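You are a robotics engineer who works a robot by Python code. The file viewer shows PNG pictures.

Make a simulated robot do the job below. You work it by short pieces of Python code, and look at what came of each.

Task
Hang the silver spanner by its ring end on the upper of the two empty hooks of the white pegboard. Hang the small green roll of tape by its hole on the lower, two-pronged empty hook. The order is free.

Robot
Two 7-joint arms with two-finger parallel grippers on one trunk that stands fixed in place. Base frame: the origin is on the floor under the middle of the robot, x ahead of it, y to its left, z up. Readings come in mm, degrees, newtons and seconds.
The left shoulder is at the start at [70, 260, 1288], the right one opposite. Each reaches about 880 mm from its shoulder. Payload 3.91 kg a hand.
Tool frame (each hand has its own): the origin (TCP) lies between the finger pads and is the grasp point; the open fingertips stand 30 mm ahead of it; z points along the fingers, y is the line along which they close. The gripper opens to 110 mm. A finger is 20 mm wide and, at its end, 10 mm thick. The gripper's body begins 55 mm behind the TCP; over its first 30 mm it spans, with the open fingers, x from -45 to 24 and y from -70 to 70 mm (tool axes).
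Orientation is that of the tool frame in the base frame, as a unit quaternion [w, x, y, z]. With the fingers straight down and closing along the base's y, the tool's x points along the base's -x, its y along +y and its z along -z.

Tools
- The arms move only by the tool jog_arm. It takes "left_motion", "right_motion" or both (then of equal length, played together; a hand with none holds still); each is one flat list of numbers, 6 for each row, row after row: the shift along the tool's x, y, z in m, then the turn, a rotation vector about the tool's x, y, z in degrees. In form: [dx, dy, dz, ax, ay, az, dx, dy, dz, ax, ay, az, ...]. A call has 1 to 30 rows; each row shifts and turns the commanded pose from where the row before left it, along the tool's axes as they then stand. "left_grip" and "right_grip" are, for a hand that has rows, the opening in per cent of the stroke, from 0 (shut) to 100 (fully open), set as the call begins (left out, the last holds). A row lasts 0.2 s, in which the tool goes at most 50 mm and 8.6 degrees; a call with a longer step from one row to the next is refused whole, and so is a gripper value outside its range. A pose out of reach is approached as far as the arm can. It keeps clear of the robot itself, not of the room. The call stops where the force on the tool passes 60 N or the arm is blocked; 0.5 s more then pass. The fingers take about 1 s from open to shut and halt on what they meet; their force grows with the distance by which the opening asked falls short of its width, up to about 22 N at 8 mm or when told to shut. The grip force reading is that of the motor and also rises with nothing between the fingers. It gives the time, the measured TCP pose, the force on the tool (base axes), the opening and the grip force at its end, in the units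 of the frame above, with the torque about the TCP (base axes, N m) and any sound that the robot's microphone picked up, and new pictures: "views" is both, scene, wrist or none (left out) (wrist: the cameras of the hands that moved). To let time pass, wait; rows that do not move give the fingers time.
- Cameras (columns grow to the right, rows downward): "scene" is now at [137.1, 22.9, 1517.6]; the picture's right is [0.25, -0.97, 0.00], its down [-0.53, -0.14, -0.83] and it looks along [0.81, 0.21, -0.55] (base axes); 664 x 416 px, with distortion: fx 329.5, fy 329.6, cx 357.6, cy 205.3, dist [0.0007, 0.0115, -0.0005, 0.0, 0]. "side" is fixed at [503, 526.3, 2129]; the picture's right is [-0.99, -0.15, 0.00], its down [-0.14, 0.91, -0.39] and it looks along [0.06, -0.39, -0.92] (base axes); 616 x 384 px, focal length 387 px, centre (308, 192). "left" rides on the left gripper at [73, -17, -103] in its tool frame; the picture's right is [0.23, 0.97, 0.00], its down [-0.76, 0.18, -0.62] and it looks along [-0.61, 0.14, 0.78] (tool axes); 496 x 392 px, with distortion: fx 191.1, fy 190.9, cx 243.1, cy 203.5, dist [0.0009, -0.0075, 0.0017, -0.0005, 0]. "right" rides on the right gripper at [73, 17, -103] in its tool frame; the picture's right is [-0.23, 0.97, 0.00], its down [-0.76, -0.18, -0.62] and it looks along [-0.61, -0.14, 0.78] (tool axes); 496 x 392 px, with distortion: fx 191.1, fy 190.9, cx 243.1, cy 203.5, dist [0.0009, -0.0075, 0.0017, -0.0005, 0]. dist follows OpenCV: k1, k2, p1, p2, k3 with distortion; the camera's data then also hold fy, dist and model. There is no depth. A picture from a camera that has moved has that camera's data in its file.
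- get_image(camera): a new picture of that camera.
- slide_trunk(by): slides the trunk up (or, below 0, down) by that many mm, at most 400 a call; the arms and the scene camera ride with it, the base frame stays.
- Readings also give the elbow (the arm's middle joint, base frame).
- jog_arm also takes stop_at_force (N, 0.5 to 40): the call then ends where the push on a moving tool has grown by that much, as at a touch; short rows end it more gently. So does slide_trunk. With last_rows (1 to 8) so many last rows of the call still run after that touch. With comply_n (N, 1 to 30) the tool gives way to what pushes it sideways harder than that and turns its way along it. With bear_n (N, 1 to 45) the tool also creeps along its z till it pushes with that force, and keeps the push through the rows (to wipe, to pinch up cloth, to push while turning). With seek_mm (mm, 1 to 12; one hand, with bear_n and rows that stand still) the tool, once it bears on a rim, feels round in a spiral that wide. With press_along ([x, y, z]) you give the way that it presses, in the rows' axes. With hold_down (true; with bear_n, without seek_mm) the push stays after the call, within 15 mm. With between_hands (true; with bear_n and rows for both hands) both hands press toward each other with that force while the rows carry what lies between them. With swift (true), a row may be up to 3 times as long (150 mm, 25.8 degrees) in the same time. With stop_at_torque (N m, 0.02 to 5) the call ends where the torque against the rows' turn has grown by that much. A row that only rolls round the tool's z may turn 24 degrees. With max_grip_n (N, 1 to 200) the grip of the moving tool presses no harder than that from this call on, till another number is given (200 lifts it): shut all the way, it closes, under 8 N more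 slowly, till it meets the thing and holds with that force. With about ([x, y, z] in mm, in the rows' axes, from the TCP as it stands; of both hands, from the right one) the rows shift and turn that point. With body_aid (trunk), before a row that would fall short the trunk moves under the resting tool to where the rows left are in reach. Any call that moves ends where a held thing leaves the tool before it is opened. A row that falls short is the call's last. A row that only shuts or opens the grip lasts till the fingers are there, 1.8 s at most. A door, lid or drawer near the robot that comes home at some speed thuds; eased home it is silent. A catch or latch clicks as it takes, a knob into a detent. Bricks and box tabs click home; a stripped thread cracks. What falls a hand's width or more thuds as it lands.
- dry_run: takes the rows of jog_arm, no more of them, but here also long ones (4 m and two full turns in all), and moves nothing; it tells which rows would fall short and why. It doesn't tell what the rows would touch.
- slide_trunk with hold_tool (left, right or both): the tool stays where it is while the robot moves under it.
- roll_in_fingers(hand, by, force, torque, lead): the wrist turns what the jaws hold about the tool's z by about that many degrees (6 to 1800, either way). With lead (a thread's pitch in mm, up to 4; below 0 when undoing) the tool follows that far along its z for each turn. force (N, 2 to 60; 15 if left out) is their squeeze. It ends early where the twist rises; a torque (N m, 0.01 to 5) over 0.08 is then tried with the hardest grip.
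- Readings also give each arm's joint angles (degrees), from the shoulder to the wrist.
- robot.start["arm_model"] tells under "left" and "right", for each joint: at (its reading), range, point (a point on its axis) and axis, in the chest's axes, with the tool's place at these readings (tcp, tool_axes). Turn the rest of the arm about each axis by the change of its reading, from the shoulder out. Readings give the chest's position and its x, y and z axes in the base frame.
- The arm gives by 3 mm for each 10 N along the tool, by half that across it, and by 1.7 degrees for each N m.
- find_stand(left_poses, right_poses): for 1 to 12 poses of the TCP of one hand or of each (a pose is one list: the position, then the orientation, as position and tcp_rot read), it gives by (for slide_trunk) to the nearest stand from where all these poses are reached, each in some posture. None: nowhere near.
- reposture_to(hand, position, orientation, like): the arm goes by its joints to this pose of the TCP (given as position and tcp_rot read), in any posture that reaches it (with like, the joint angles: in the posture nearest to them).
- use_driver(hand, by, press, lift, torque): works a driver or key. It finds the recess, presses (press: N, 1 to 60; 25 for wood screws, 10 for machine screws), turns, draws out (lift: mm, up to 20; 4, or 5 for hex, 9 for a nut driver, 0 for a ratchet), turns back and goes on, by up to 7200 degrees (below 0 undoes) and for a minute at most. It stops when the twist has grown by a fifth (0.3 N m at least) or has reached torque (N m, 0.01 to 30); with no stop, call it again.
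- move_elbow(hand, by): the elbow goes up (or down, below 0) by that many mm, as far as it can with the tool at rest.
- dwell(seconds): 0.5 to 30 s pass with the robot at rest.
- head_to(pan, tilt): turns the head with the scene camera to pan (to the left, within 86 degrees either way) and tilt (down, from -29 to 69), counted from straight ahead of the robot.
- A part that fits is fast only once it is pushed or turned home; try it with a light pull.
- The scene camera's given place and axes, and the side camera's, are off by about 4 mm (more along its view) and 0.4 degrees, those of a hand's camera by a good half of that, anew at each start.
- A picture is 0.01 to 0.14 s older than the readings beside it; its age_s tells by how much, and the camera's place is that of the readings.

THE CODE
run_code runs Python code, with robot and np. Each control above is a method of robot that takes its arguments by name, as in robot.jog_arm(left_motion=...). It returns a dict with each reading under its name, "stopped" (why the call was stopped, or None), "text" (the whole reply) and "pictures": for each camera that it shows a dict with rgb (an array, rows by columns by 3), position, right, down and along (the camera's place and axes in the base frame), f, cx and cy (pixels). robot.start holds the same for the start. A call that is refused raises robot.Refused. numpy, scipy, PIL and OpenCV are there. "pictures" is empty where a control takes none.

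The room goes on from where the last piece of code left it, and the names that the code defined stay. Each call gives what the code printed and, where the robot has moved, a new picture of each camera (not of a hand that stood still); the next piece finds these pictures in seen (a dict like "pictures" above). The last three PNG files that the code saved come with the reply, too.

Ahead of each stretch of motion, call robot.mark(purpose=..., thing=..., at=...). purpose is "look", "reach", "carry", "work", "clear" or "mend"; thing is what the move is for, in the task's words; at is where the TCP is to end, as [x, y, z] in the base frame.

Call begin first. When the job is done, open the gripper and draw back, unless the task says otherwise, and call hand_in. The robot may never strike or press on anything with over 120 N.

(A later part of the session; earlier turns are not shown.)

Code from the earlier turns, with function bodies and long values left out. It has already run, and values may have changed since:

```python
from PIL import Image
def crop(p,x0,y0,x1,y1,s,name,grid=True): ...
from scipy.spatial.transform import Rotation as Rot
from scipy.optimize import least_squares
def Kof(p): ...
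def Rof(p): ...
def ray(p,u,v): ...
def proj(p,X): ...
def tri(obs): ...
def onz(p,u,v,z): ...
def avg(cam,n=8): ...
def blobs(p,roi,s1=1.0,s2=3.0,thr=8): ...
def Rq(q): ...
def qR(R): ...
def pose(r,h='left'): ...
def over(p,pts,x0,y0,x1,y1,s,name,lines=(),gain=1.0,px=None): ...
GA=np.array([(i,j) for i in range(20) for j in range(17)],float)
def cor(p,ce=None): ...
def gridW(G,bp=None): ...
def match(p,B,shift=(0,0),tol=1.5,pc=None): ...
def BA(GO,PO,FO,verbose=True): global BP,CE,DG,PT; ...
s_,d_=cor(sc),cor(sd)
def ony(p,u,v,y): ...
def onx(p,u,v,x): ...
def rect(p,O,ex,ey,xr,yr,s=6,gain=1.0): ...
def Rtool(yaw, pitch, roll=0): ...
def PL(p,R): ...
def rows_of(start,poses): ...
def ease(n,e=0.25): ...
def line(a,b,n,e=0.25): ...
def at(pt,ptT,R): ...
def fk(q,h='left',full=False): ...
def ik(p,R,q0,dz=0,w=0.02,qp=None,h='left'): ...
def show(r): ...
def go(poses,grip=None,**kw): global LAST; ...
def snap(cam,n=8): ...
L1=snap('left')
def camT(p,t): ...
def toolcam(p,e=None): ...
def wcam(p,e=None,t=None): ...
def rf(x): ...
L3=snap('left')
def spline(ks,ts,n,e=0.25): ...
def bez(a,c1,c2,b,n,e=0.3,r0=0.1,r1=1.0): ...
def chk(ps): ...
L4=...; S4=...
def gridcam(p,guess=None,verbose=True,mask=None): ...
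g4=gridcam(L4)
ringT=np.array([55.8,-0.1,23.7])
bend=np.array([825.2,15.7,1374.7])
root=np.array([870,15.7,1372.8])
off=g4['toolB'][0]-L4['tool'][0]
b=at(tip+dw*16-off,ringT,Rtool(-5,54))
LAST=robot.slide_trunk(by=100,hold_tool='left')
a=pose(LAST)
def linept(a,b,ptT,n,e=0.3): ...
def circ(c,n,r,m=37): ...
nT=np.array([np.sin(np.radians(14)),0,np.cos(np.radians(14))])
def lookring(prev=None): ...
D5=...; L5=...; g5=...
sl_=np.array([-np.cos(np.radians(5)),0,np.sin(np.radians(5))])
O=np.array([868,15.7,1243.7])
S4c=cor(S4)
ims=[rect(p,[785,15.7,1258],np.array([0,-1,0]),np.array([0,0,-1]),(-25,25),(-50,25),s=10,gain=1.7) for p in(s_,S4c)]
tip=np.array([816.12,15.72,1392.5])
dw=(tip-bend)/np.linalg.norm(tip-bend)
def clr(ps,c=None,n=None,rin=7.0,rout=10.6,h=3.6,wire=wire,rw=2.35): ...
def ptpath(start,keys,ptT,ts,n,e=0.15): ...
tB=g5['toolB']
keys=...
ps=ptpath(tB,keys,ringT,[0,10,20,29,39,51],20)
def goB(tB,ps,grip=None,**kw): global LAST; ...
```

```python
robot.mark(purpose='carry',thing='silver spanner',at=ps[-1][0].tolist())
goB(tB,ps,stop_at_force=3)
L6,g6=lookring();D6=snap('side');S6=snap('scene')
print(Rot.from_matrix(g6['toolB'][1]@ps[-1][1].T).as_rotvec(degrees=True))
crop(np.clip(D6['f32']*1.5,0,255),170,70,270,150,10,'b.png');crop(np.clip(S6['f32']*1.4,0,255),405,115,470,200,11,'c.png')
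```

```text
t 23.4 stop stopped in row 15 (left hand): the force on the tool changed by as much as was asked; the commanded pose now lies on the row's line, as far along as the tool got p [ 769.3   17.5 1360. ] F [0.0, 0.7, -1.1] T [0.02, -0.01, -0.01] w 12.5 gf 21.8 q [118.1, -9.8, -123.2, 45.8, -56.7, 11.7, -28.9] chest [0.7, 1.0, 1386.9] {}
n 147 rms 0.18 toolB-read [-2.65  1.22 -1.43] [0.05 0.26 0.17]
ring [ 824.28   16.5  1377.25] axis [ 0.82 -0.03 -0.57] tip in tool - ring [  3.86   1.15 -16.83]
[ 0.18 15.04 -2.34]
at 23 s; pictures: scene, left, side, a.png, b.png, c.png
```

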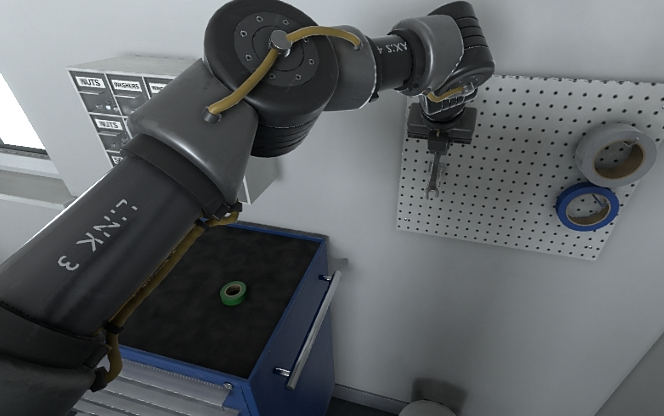

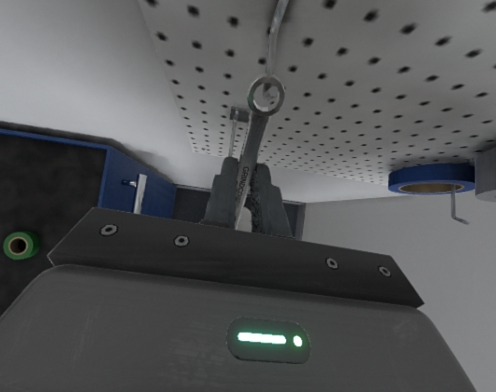

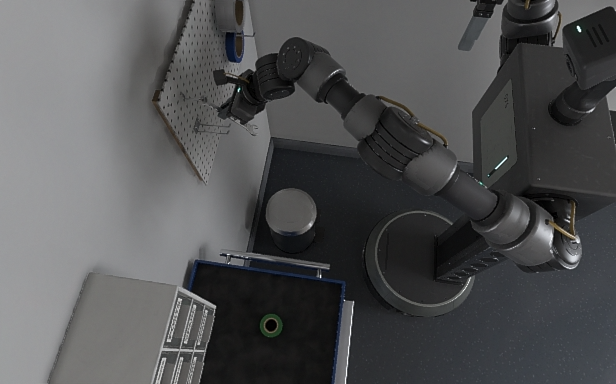

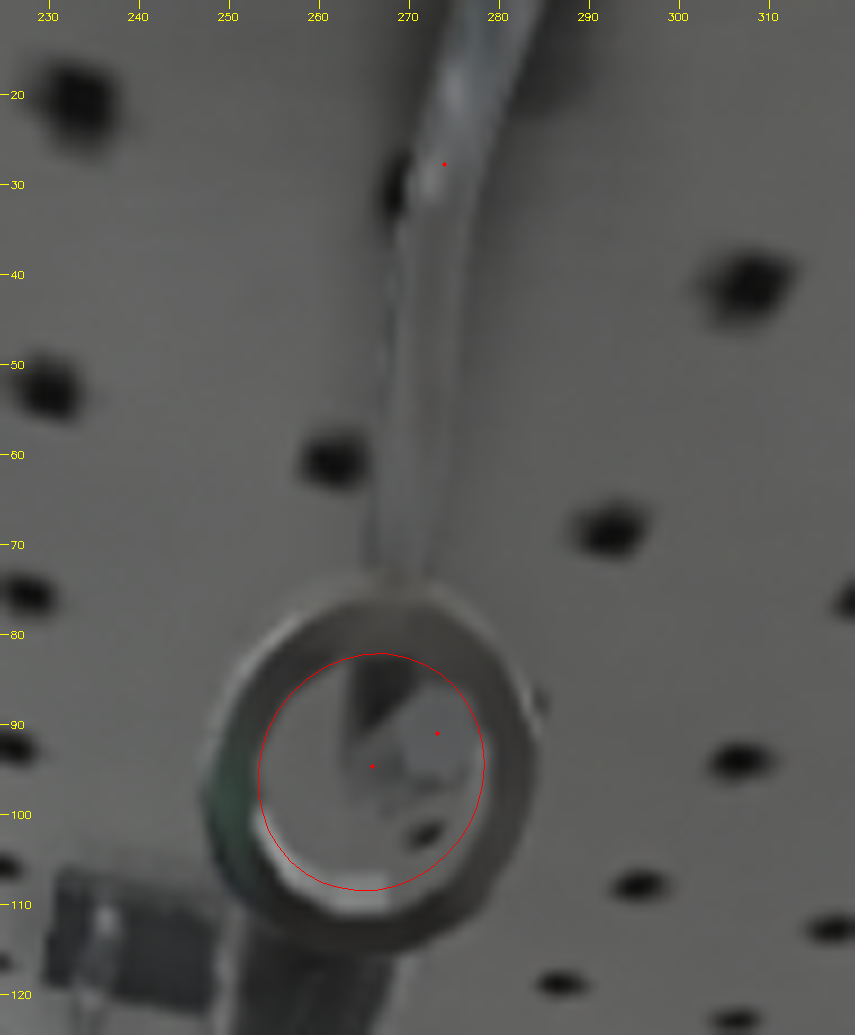

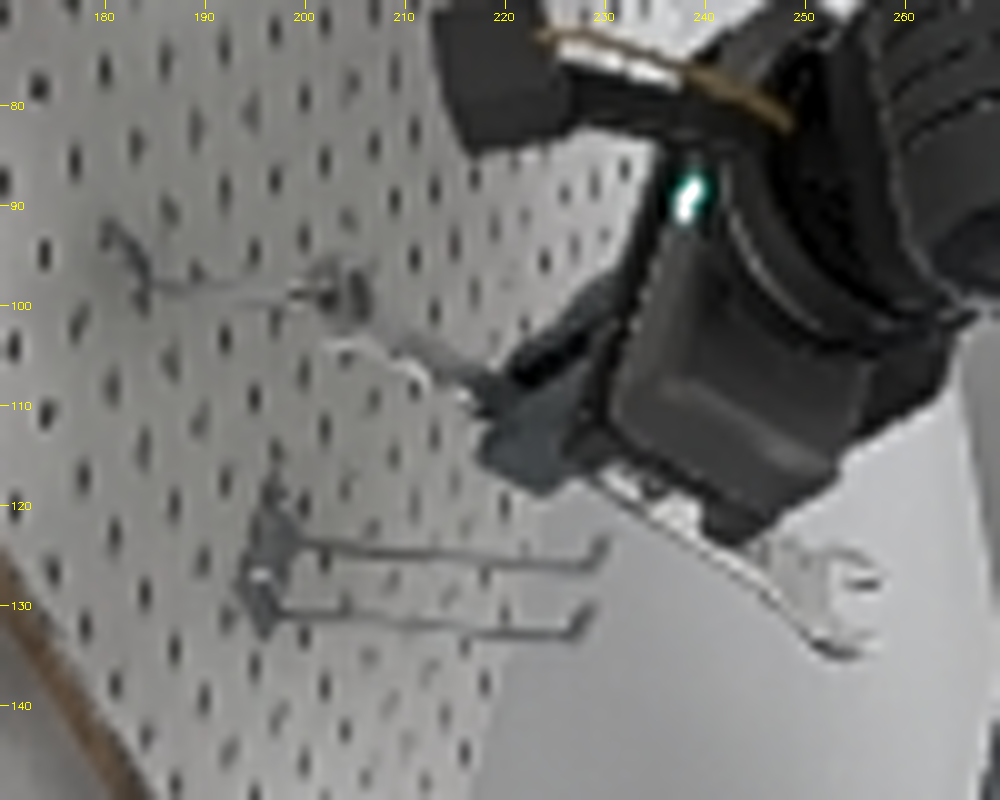

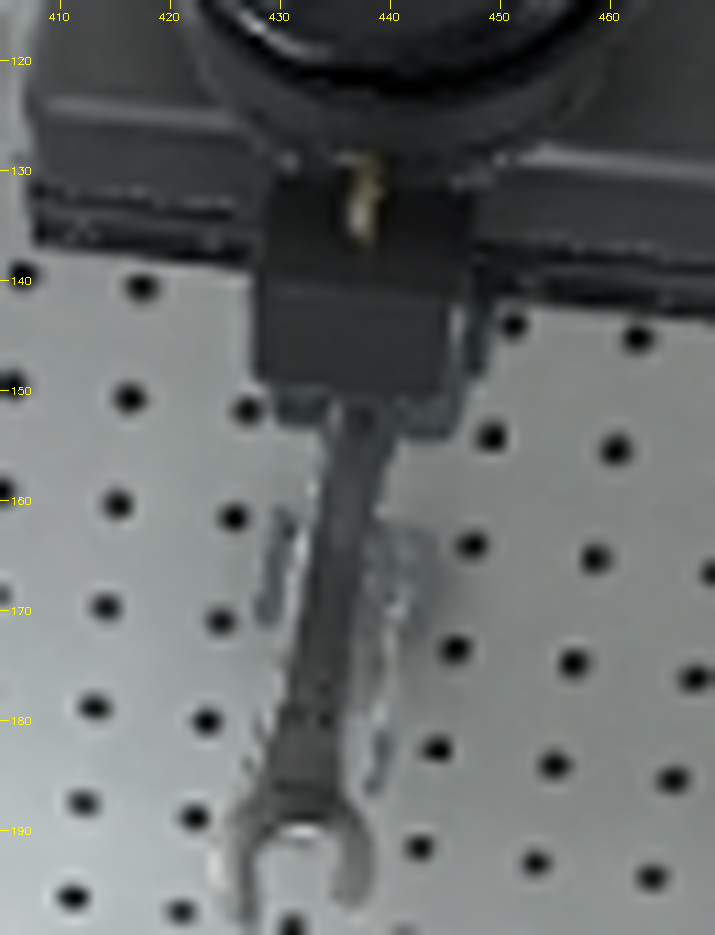

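```python
ims=[rect(toolcam(p),[0,0,21],np.array([1,0,0]),np.array([0,1,0]),(-40,72),(-14,14),s=10,gain=g_) for p,g_ in((L3,1.6),(L4,1.4),(L5,2),(L6,2))]
Image.fromarray(np.vstack([i[0] for i in ims])).save('a.png')
tB=g6['toolB']
def scenecam(p,roi=(390,0,664,300)):
    w=cor(p);w['cam']='left';Bs_=blobs(p,roi);e=np.zeros(6)
    for tol in(2.5,1,0.6):
        uv=proj(cor(w,{'left':e}),gridW(GA));D=np.linalg.norm(uv[:,None]-Bs_[None],axis=2);k=D.argmin(1);ok=(D.min(1)<tol)&(GA[:,1]>0)
        e=least_squares(lambda e:np.r_[(proj(cor(w,{'left':e}),gridW(GA[ok]))-Bs_[k[ok]]).ravel()/0.2,e[:3]/2,e[3:]/0.3],e,loss='soft_l1').x
    print('scene fit',ok.sum(),e);return cor(w,{'left':e})
s6=scenecam(S6);s4=scenecam(S4)
def toTool(p,t):
    q=dict(p);q['position']=t[1].T@(p['position']-t[0])
    for k in('right','down','along'):q[k]=t[1].T@p[k]
    return q
ims=[rect(toTool(p,t),[0,0,25],np.array([1,0,0]),np.array([0,1,0]),(-115,72),(-20,20),s=6,gain=1.5) for p,t in((s4,g4['toolB']),(s6,tB),(cor(D5),g5['toolB']),(cor(D6),tB))]
Image.fromarray(np.vstack([i[0] for i in ims])).save('b.png')
```

```text
scene fit 237 [-0.18 -0.54  0.51 -0.02  0.03  0.02]
scene fit 250 [-0.12 -0.39  0.19 -0.01  0.01  0.01]
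at 23 s; pictures: a.png, b.png
```

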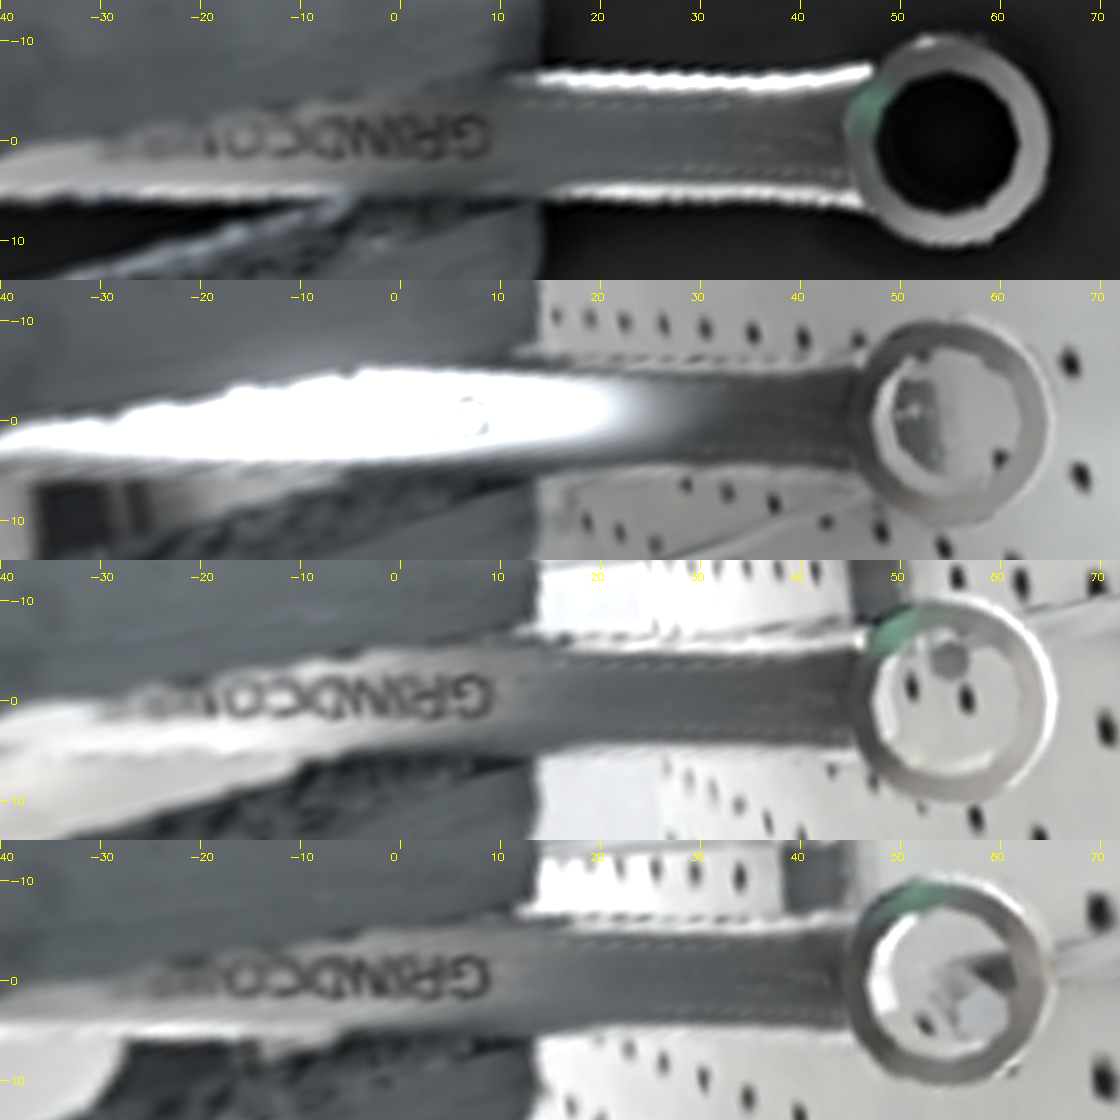

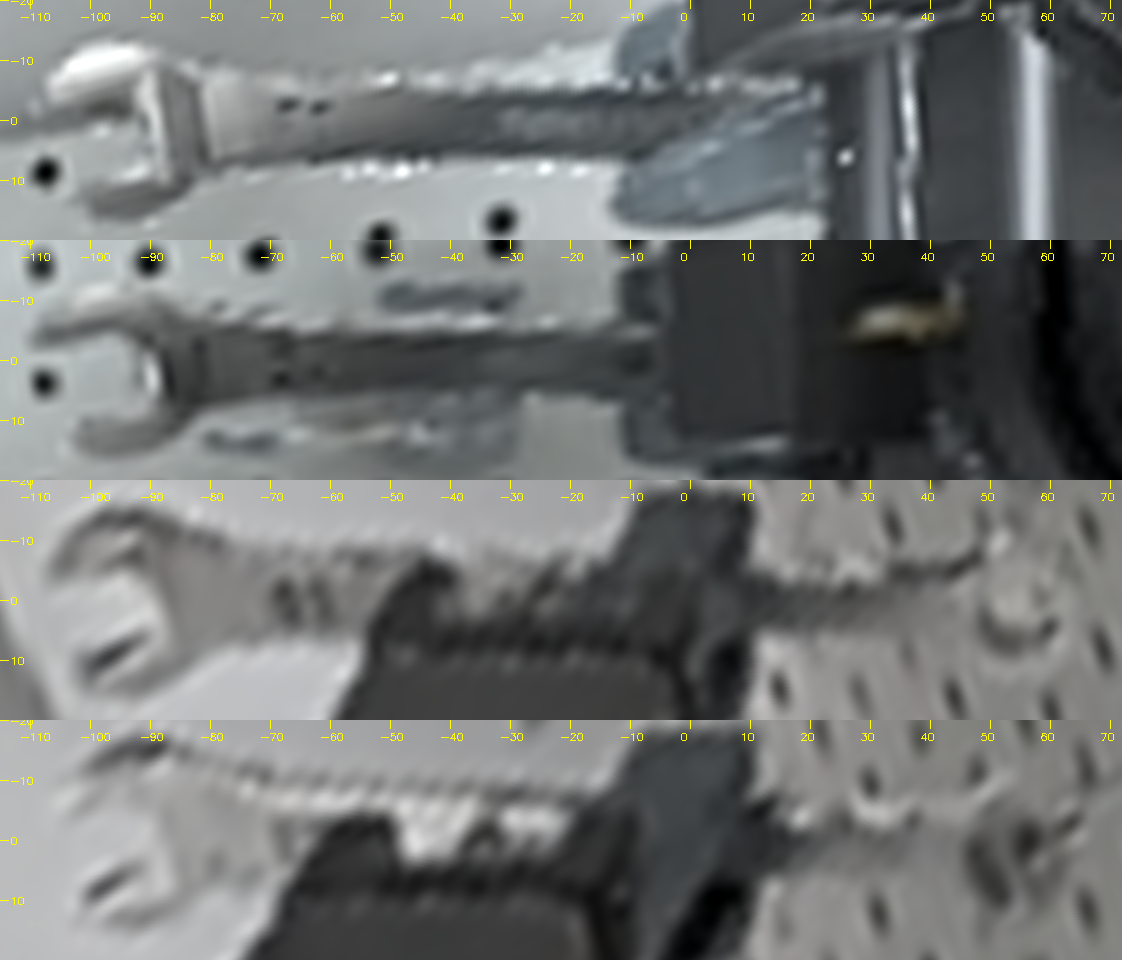

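```python
ringT=np.array([55.6,0,21.2]);nn=lambda a:np.array([np.sin(np.radians(a)),0,np.cos(np.radians(a))]);nT=nn(17)
def clr2(ps): return np.c_[clr(ps),clr(ps,c=np.array([55,0,23.]),n=nn(3),h=4.5)]
print(tB[0]+tB[1]@ringT,clr2([tB]))
for x,pitches in [(824,(49,45,40)),(826,(45,40,35)),(828,(40,35,30)),(830,(35,30,25)),(833,(34,25,15)),(838,(20,10,3))]:
    for pi in pitches:
        zs=np.arange(1370,1384,.25);c=clr2([at([x,15.7,z],ringT,Rtool(0,pi)) for z in zs]).min(1)
        print(x,pi,zs[c.argmax()],c.max().round(2),zs[c>0][[0,-1]])
```

```text
[ 822.48   16.48 1379.01] [[1.23 2.07]]
824 49 1378.75 1.85 [1377. 1381.]
824 45 1378.25 1.87 [1376.25 1380.5 ]
824 40 1378.75 1.39 [1375.75 1380.25]
826 45 1377.75 1.58 [1376.25 1379.5 ]
826 40 1377.25 1.87 [1375.5  1379.25]
826 35 1377.25 1.93 [1374.75 1379.25]
828 40 1376.75 1.46 [1375.5 1378.5]
828 35 1376.5 1.96 [1374.75 1378.5 ]
828 30 1376.25 2.45 [1374.   1378.75]
830 35 1376.0 1.55 [1374.5 1378. ]
830 30 1376.0 2.11 [1373.75 1378.25]
830 25 1375.75 2.75 [1373.25 1378.5 ]
833 34 1375.75 1.57 [1374.25 1377.25]
833 25 1375.5 2.62 [1373.   1378.25]
833 15 1375.25 3.47 [1371.75 1378.5 ]
838 20 1375.25 3.27 [1372.  1378.5]
838 10 1374.5 3.63 [1370.75 1378.  ]
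838 3 1374.25 3.26 [1371.  1377.5]
at 23 s; pictures: none, as the robot has not moved
```

```python
keys=[([825.5,15.7,1377.7],Rtool(-1,40)),([829,15.7,1376.3],Rtool(0,32))]
ps=ptpath(tB,keys,ringT,[0,10,20],10,0.25);print(clr2(ps).min(1))
robot.mark(purpose='carry',thing='silver spanner',at=ps[-1][0].tolist())
goB(tB,ps,stop_at_force=3)
L7,g7=lookring();D7=snap('side');S7=snap('scene');s7=scenecam(S7);tB=g7['toolB']
print(Rot.from_matrix(tB[1]@ps[-1][1].T).as_rotvec(degrees=True),'shank',tB[0]+tB[1]@[-65,-0.3,31])
crop(np.clip(D7['f32']*1.5,0,255),170,70,270,160,10,'b.png');crop(np.clip(S7['f32']*1.4,0,255),410,145,460,210,14,'c.png')
```

```text
[1.31 1.5  1.77 1.84 1.77 1.76 1.82 1.94 2.06 2.1 ]
t 25.9 stop None p [ 783.9   16.7 1341.9] F [-0.2, -0.6, -0.2] T [0.0, 0.0, 0.0] w 12.5 gf 21.6 q [116.2, -6.1, -123.8, 61.6, -49.2, -16.1, -18.5] chest [0.8, 1.2, 1386.9] {}
n 150 rms 0.18 toolB-read [-1.63 -0.22 -1.39] [-0.09  0.25  0.24]
ring [ 829.13   16.38 1377.18] axis [ 0.97 -0.   -0.24] tip in tool - ring [  6.4    0.65 -19.05]
scene fit 228 [-0.21 -0.4   0.49 -0.02  0.02  0.01]
[ 0.08 -0.93 -0.06] shank [ 775.27   16.88 1268.83]
at 26 s; pictures: scene, left, side, a.png, b.png, c.png
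```

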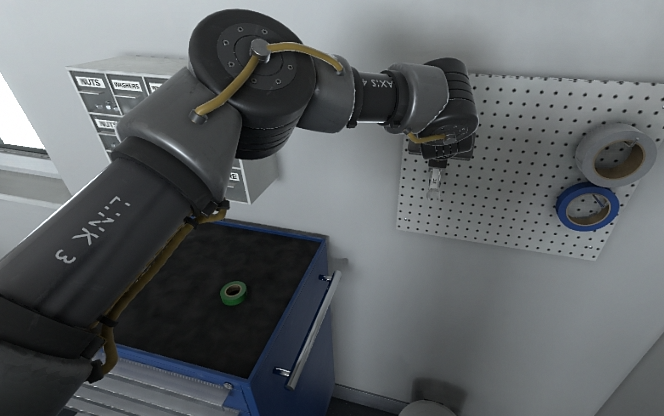

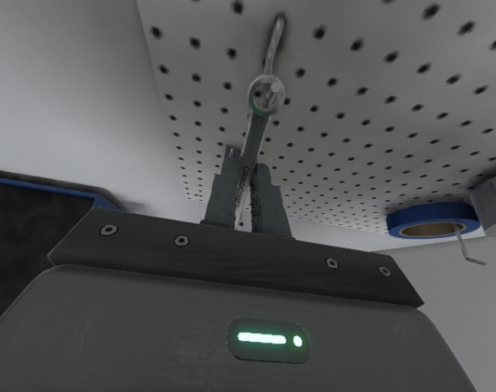

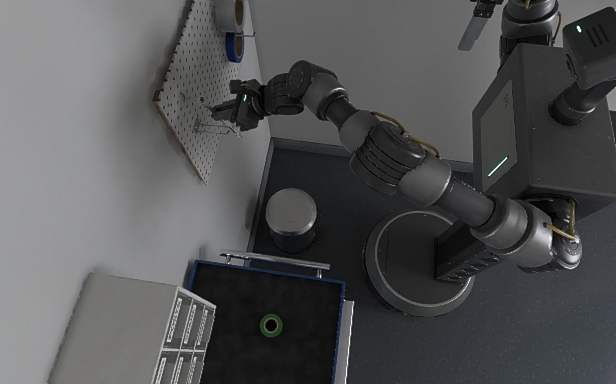

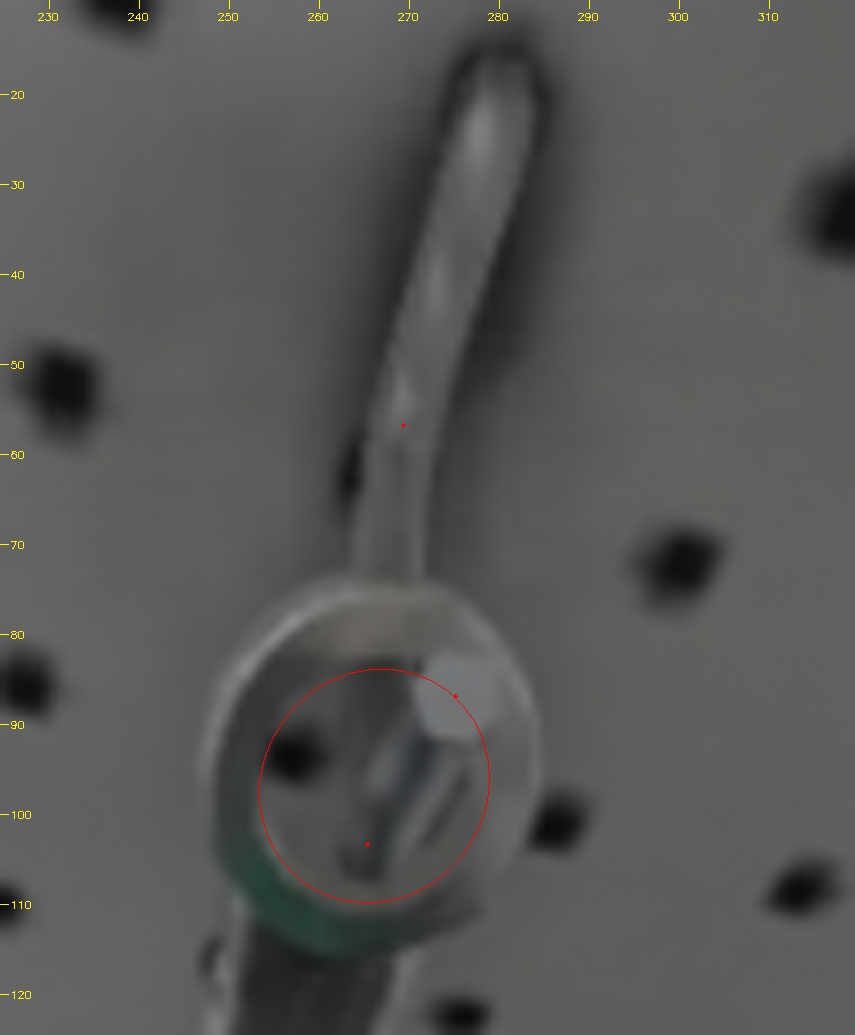

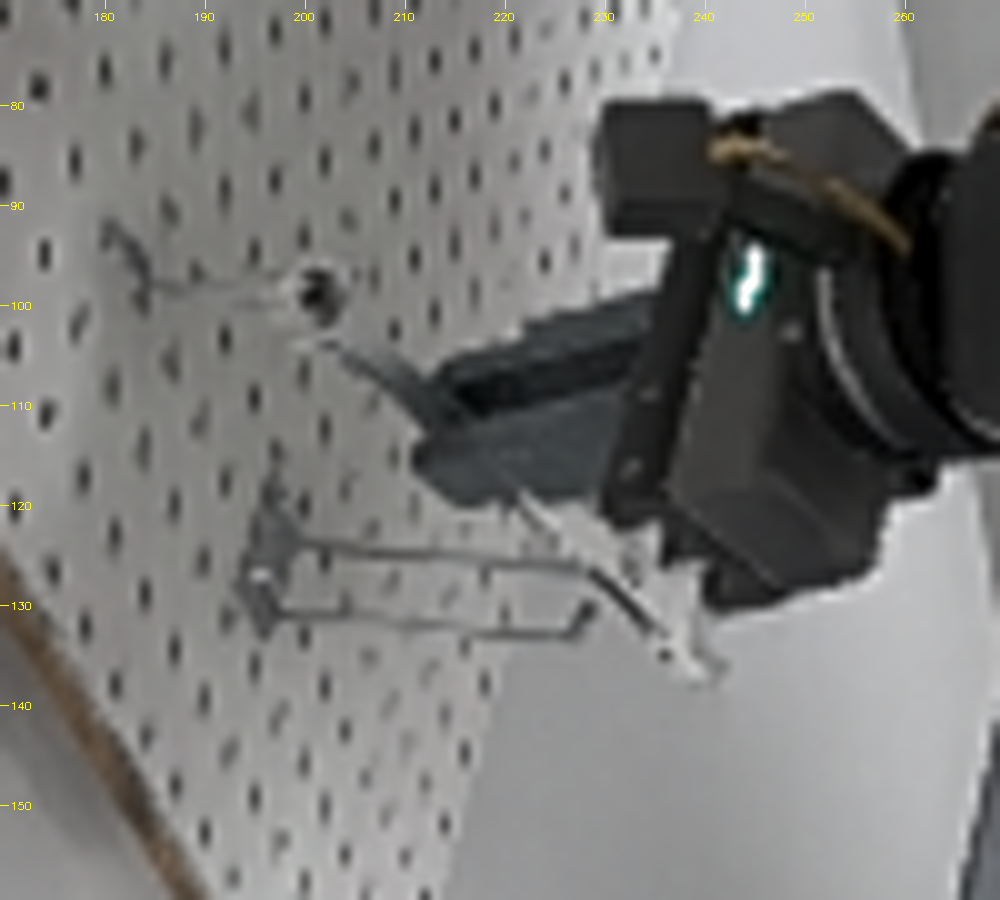

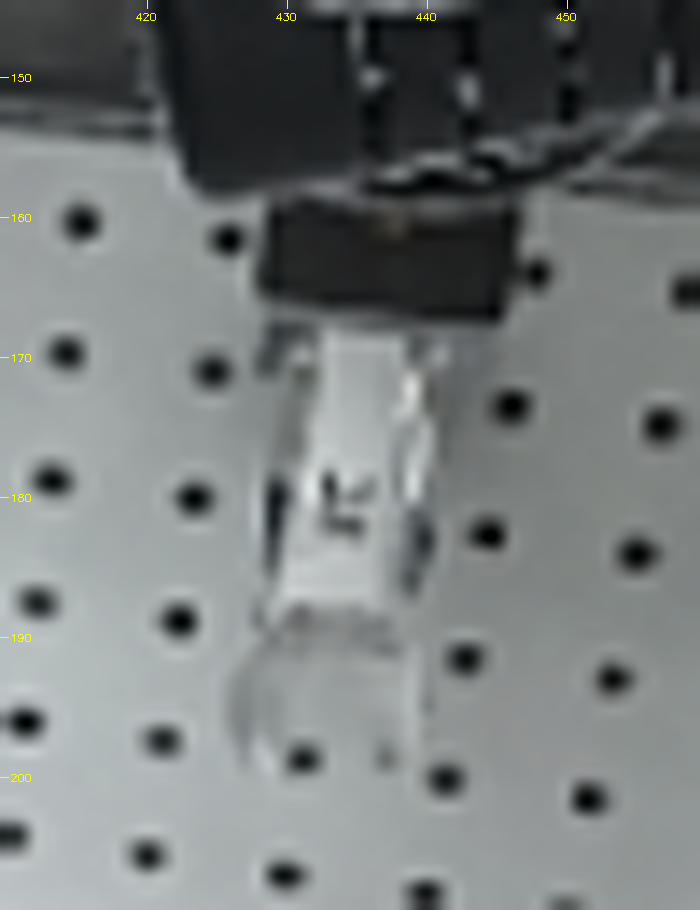

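```python
keys=[([830.5,15.6,1374.8],Rtool(0,29)),([831.5,15.6,1372.7],Rtool(0,24)),([834,15.6,1371.8],Rtool(0,15)),([849,15.7,1370.6],Rtool(0,5))]
ps=ptpath(tB,keys,ringT,[0,4,10,16,26],26,0.1);print(clr2(ps).T)
print(robot.dry_run(left_motion=rows_of(tB,ps))['text'])
robot.mark(purpose='carry',thing='silver spanner',at=ps[-1][0].tolist())
goB(tB,ps,stop_at_force=2.2)
L8,g8=lookring();D8=snap('side');S8=snap('scene');tB=g8['toolB']
print(Rot.from_matrix(tB[1]@ps[-1][1].T).as_rotvec(degrees=True),'shank',tB[0]+tB[1]@[-65,-0.3,31])
crop(np.clip(D8['f32']*1.5,0,255),170,70,270,160,10,'b.png');crop(np.clip(S8['f32']*1.4,0,255),410,145,460,210,14,'c.png')
```

```text
[[ 1.42  1.88  2.58  3.22  3.78  3.76  3.4   3.09  2.83  2.64  2.53  2.47  2.44  2.22  1.99  1.77  1.57  1.38  1.2   1.04  0.89  0.75  0.64  0.53  0.47  0.45]
 [ 1.39  1.74  2.05  1.55  1.14  0.79  0.48  0.23  0.04 -0.08 -0.11 -0.07  0.03  0.15  0.25  0.31  0.37  0.43  0.49  0.56  0.63  0.7   0.77  0.85  0.86  0.85]]
every row is in reach
t 28.3 stop stopped in row 10 (left hand): the force on the tool changed by as much as was asked; the commanded pose now lies on the row's line, as far along as the tool got p [ 789.    15.4 1335.3] F [-0.9, 0.5, -0.3] T [0.03, -0.01, -0.04] w 12.5 gf 22.3 q [115.0, -5.9, -125.1, 64.1, -47.0, -23.3, -16.5] chest [0.7, 0.9, 1387.2] {}
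n 153 rms 0.18 toolB-read [-2.67  0.71 -1.78] [0.06 0.32 0.24]
ring [ 829.79   16.52 1374.16] axis [ 0.99  0.01 -0.16] tip in tool - ring [ 10.47   0.76 -20.34]
[-0.23 21.05  0.34] shank [ 785.63   16.21 1261.51]
at 28 s; pictures: scene, left, side, a.png, b.png, c.png
```

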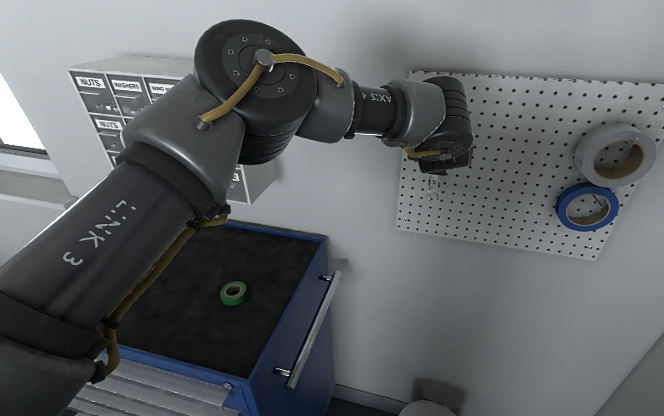

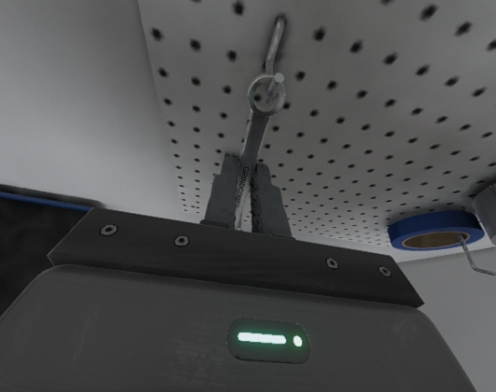

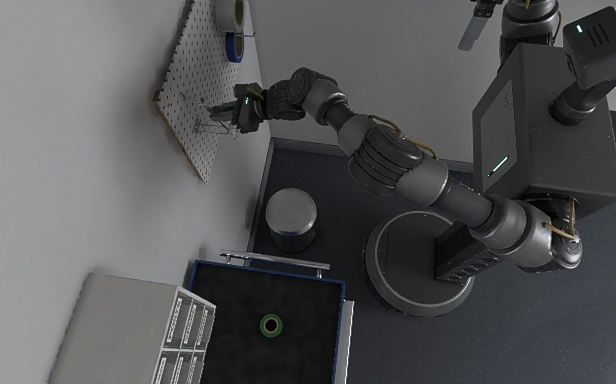

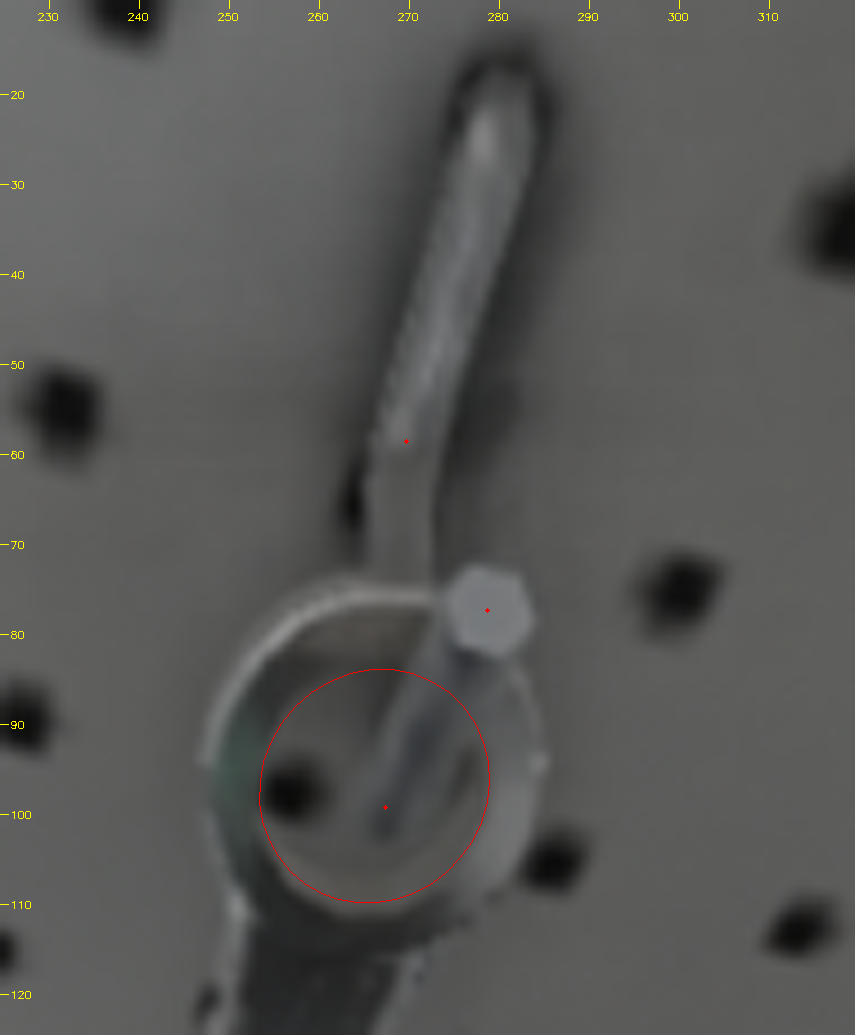

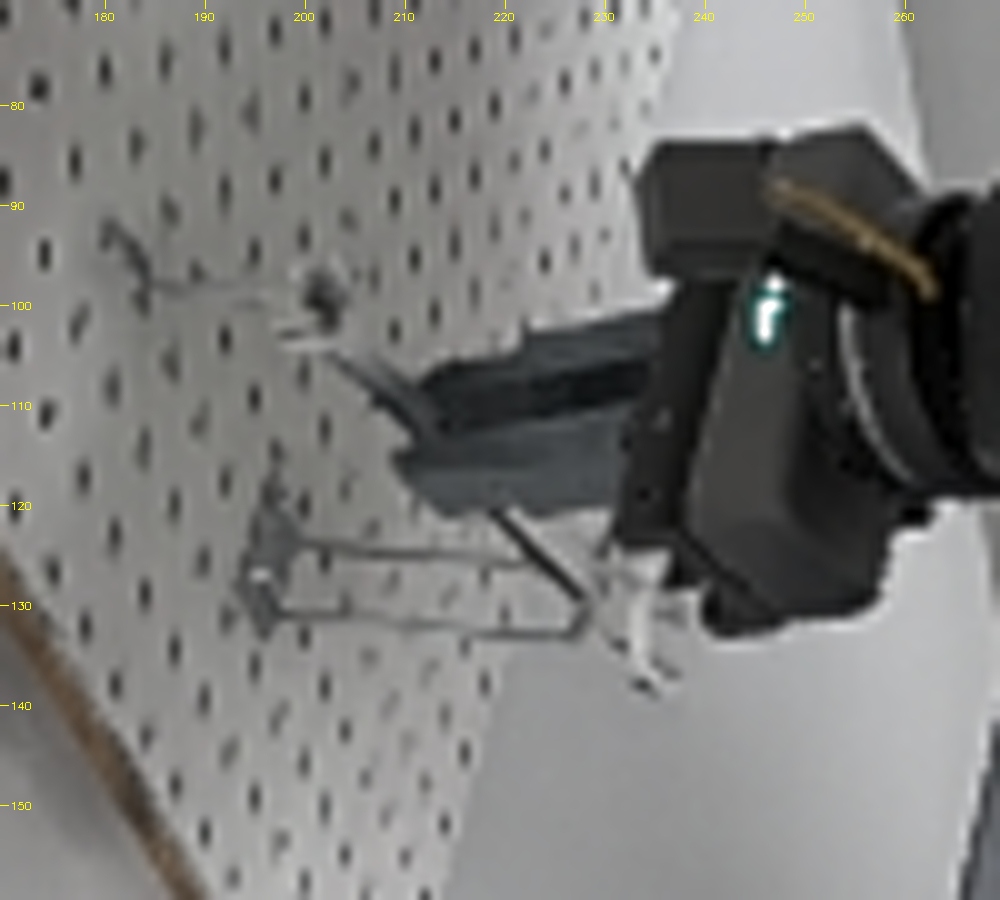

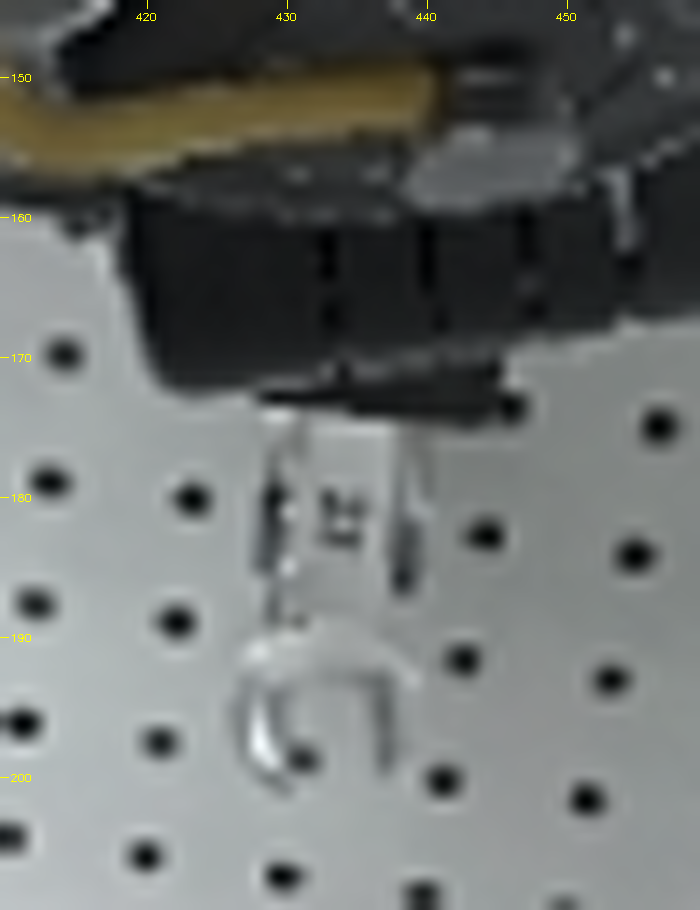

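```python
def rest(n=4):
    F=[];T=[]
    for i in range(n):
        r=robot.dwell(seconds=0.5);F.append(r['left_mean force']);T.append(r['left_torque'])
    print('F',np.mean(F,0),'T*100',np.mean(T,0)*100)
rest(3)
ims=[rect(toolcam(p),[0,0,21],np.array([1,0,0]),np.array([0,1,0]),(-60,72),(-14,14),s=9,gain=g_) for p,g_ in((L5,2),(L6,2),(L7,2),(L8,2))]
Image.fromarray(np.vstack([i[0] for i in ims])).save('a.png')
im,raw=rect(toolcam(L1),[0,0,72],np.array([1,0,0]),np.array([0,1,0]),(-110,70),(-16,22),s=10)
for r_ in(55,80,100,110,115,120,123,126,129,132,135,138):
    col=raw[:,int((57.9-r_+110)*10)-8:int((57.9-r_+110)*10)+8].mean((1,2));bg=col[:30].mean();fg=np.median(col[160:230])
    i=np.nonzero(col>(bg+fg)/2)[0];print(r_,i[0]/10-16,i[-1]/10-16,(i[-1]-i[0])/10)
```

```text
F [ 0.1   0.12 -0.46] T*100 [-0.67 -1.67 -0.33]
55 -3.5 10.3 13.8
80 -4.199999999999999 10.5 14.7
100 -4.199999999999999 10.8 15.0
110 -4.5 10.899999999999999 15.4
115 -4.199999999999999 10.600000000000001 14.8
120 -5.0 10.7 15.7
123 -5.5 11.2 16.7
126 -5.6 11.600000000000001 17.2
129 -6.300000000000001 11.899999999999999 18.2
132 -6.800000000000001 12.399999999999999 19.2
135 -7.199999999999999 12.600000000000001 19.8
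138 -7.5 13.3 20.8
at 30 s; pictures: scene, side, a.png
```

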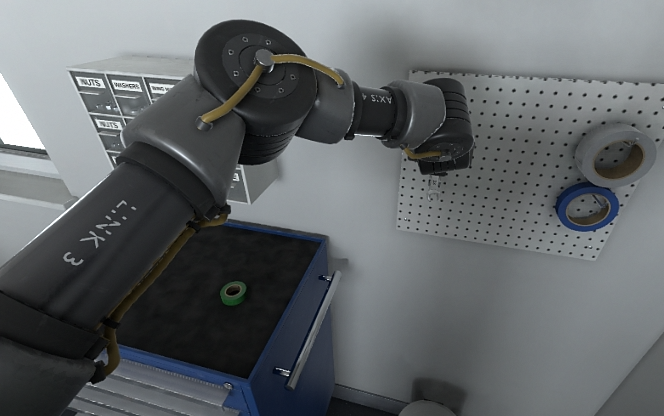

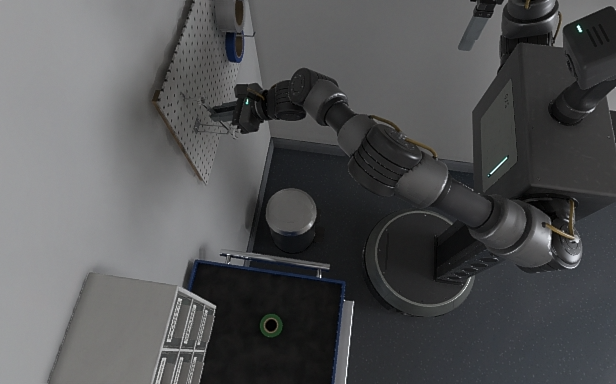

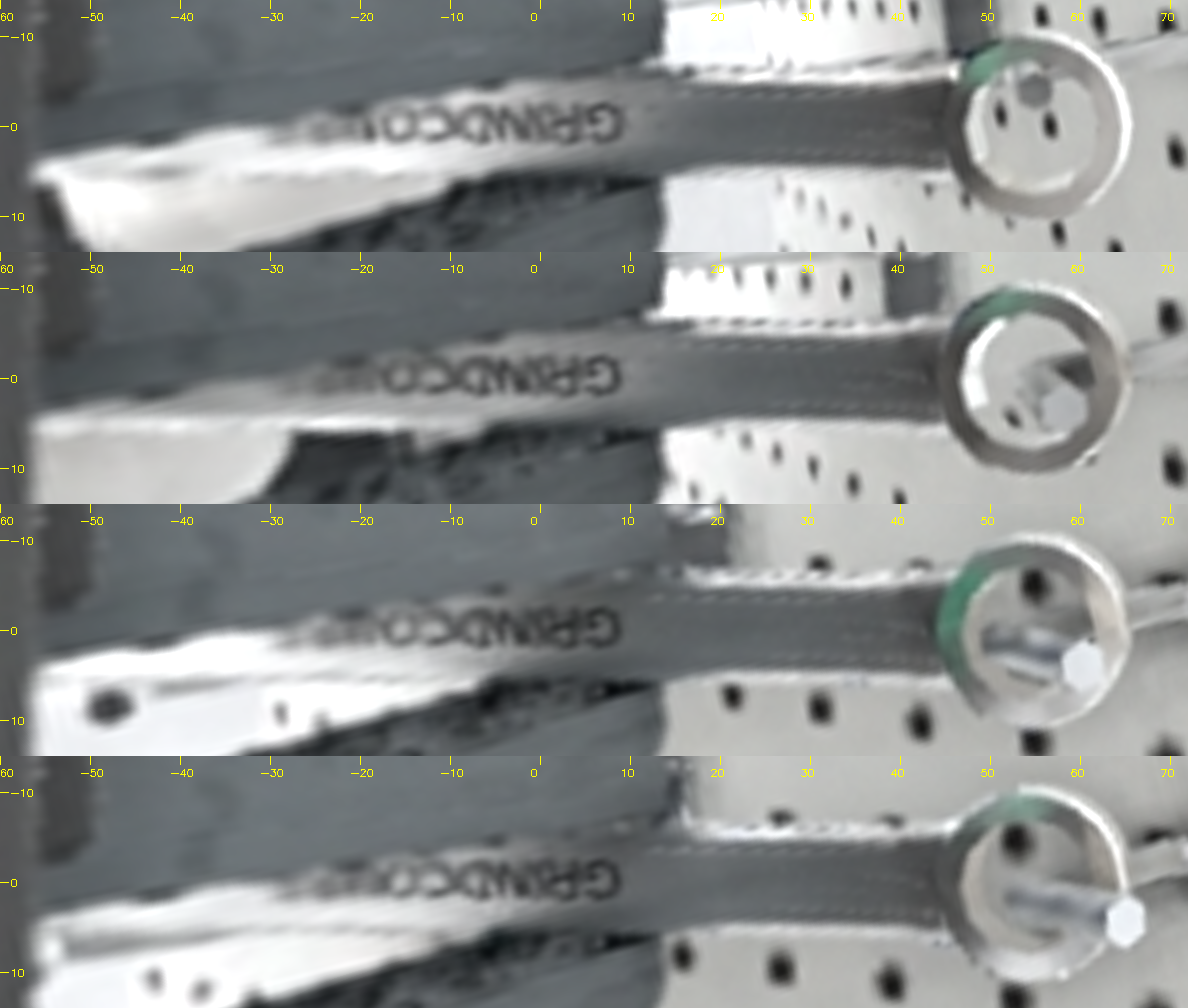

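```python
keys=[([830.3,15.7,1374.2],Rtool(0,22)),([833,15.7,1373.3],Rtool(0,14)),([849,15.7,1371.2],Rtool(0,4))]
ps=ptpath(tB,keys,ringT,[0,5,10,20],20,0.1);print(clr2(ps).T)
robot.mark(purpose='carry',thing='silver spanner',at=ps[-1][0].tolist())
goB(tB,ps,stop_at_force=3)
L9,g9=lookring();D9=snap('side');S9=snap('scene');tB=g9['toolB']
print(Rot.from_matrix(tB[1]@ps[-1][1].T).as_rotvec(degrees=True),'shank',tB[0]+tB[1]@[-65,-0.3,31],clr2([tB]))
crop(np.clip(D9['f32']*1.5,0,255),170,70,270,160,10,'b.png');crop(np.clip(S9['f32']*1.4,0,255),410,145,460,210,14,'c.png')
```

```text
[[2.66 2.64 2.63 2.62 2.62 2.64 2.72 2.88 3.14 3.21 2.94 2.67 2.41 2.15 1.9  1.66 1.43 1.21 1.02 0.95]
 [0.97 1.09 1.24 1.4  1.56 1.72 1.82 1.87 1.88 1.88 1.88 1.88 1.87 1.85 1.83 1.8  1.75 1.62 1.46 1.4 ]]
t 31.8 stop stopped in row 7 (left hand): the force on the tool changed by as much as was asked; the commanded pose now lies on the row's line, as far along as the tool got p [ 788.5   14.5 1330.8] F [0.1, -0.6, -1.4] T [-0.01, -0.02, 0.02] w 12.5 gf 22.1 q [112.6, -4.5, -123.2, 66.4, -45.4, -32.5, -18.5] chest [0.3, 1.1, 1387.2] {}
n 137 rms 0.18 toolB-read [-0.35  1.04 -1.06] [-0.09  0.34  0.22]
ring [ 827.52   15.5  1374.36] axis [ 1.    0.   -0.06] tip in tool - ring [ 12.98  -0.29 -17.04]
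[ 0.12 16.54  0.12] shank [ 794.37   16.02 1258.  ] [[0.02 1.86]]
at 32 s; pictures: scene, left, side, a.png, b.png, c.png
```

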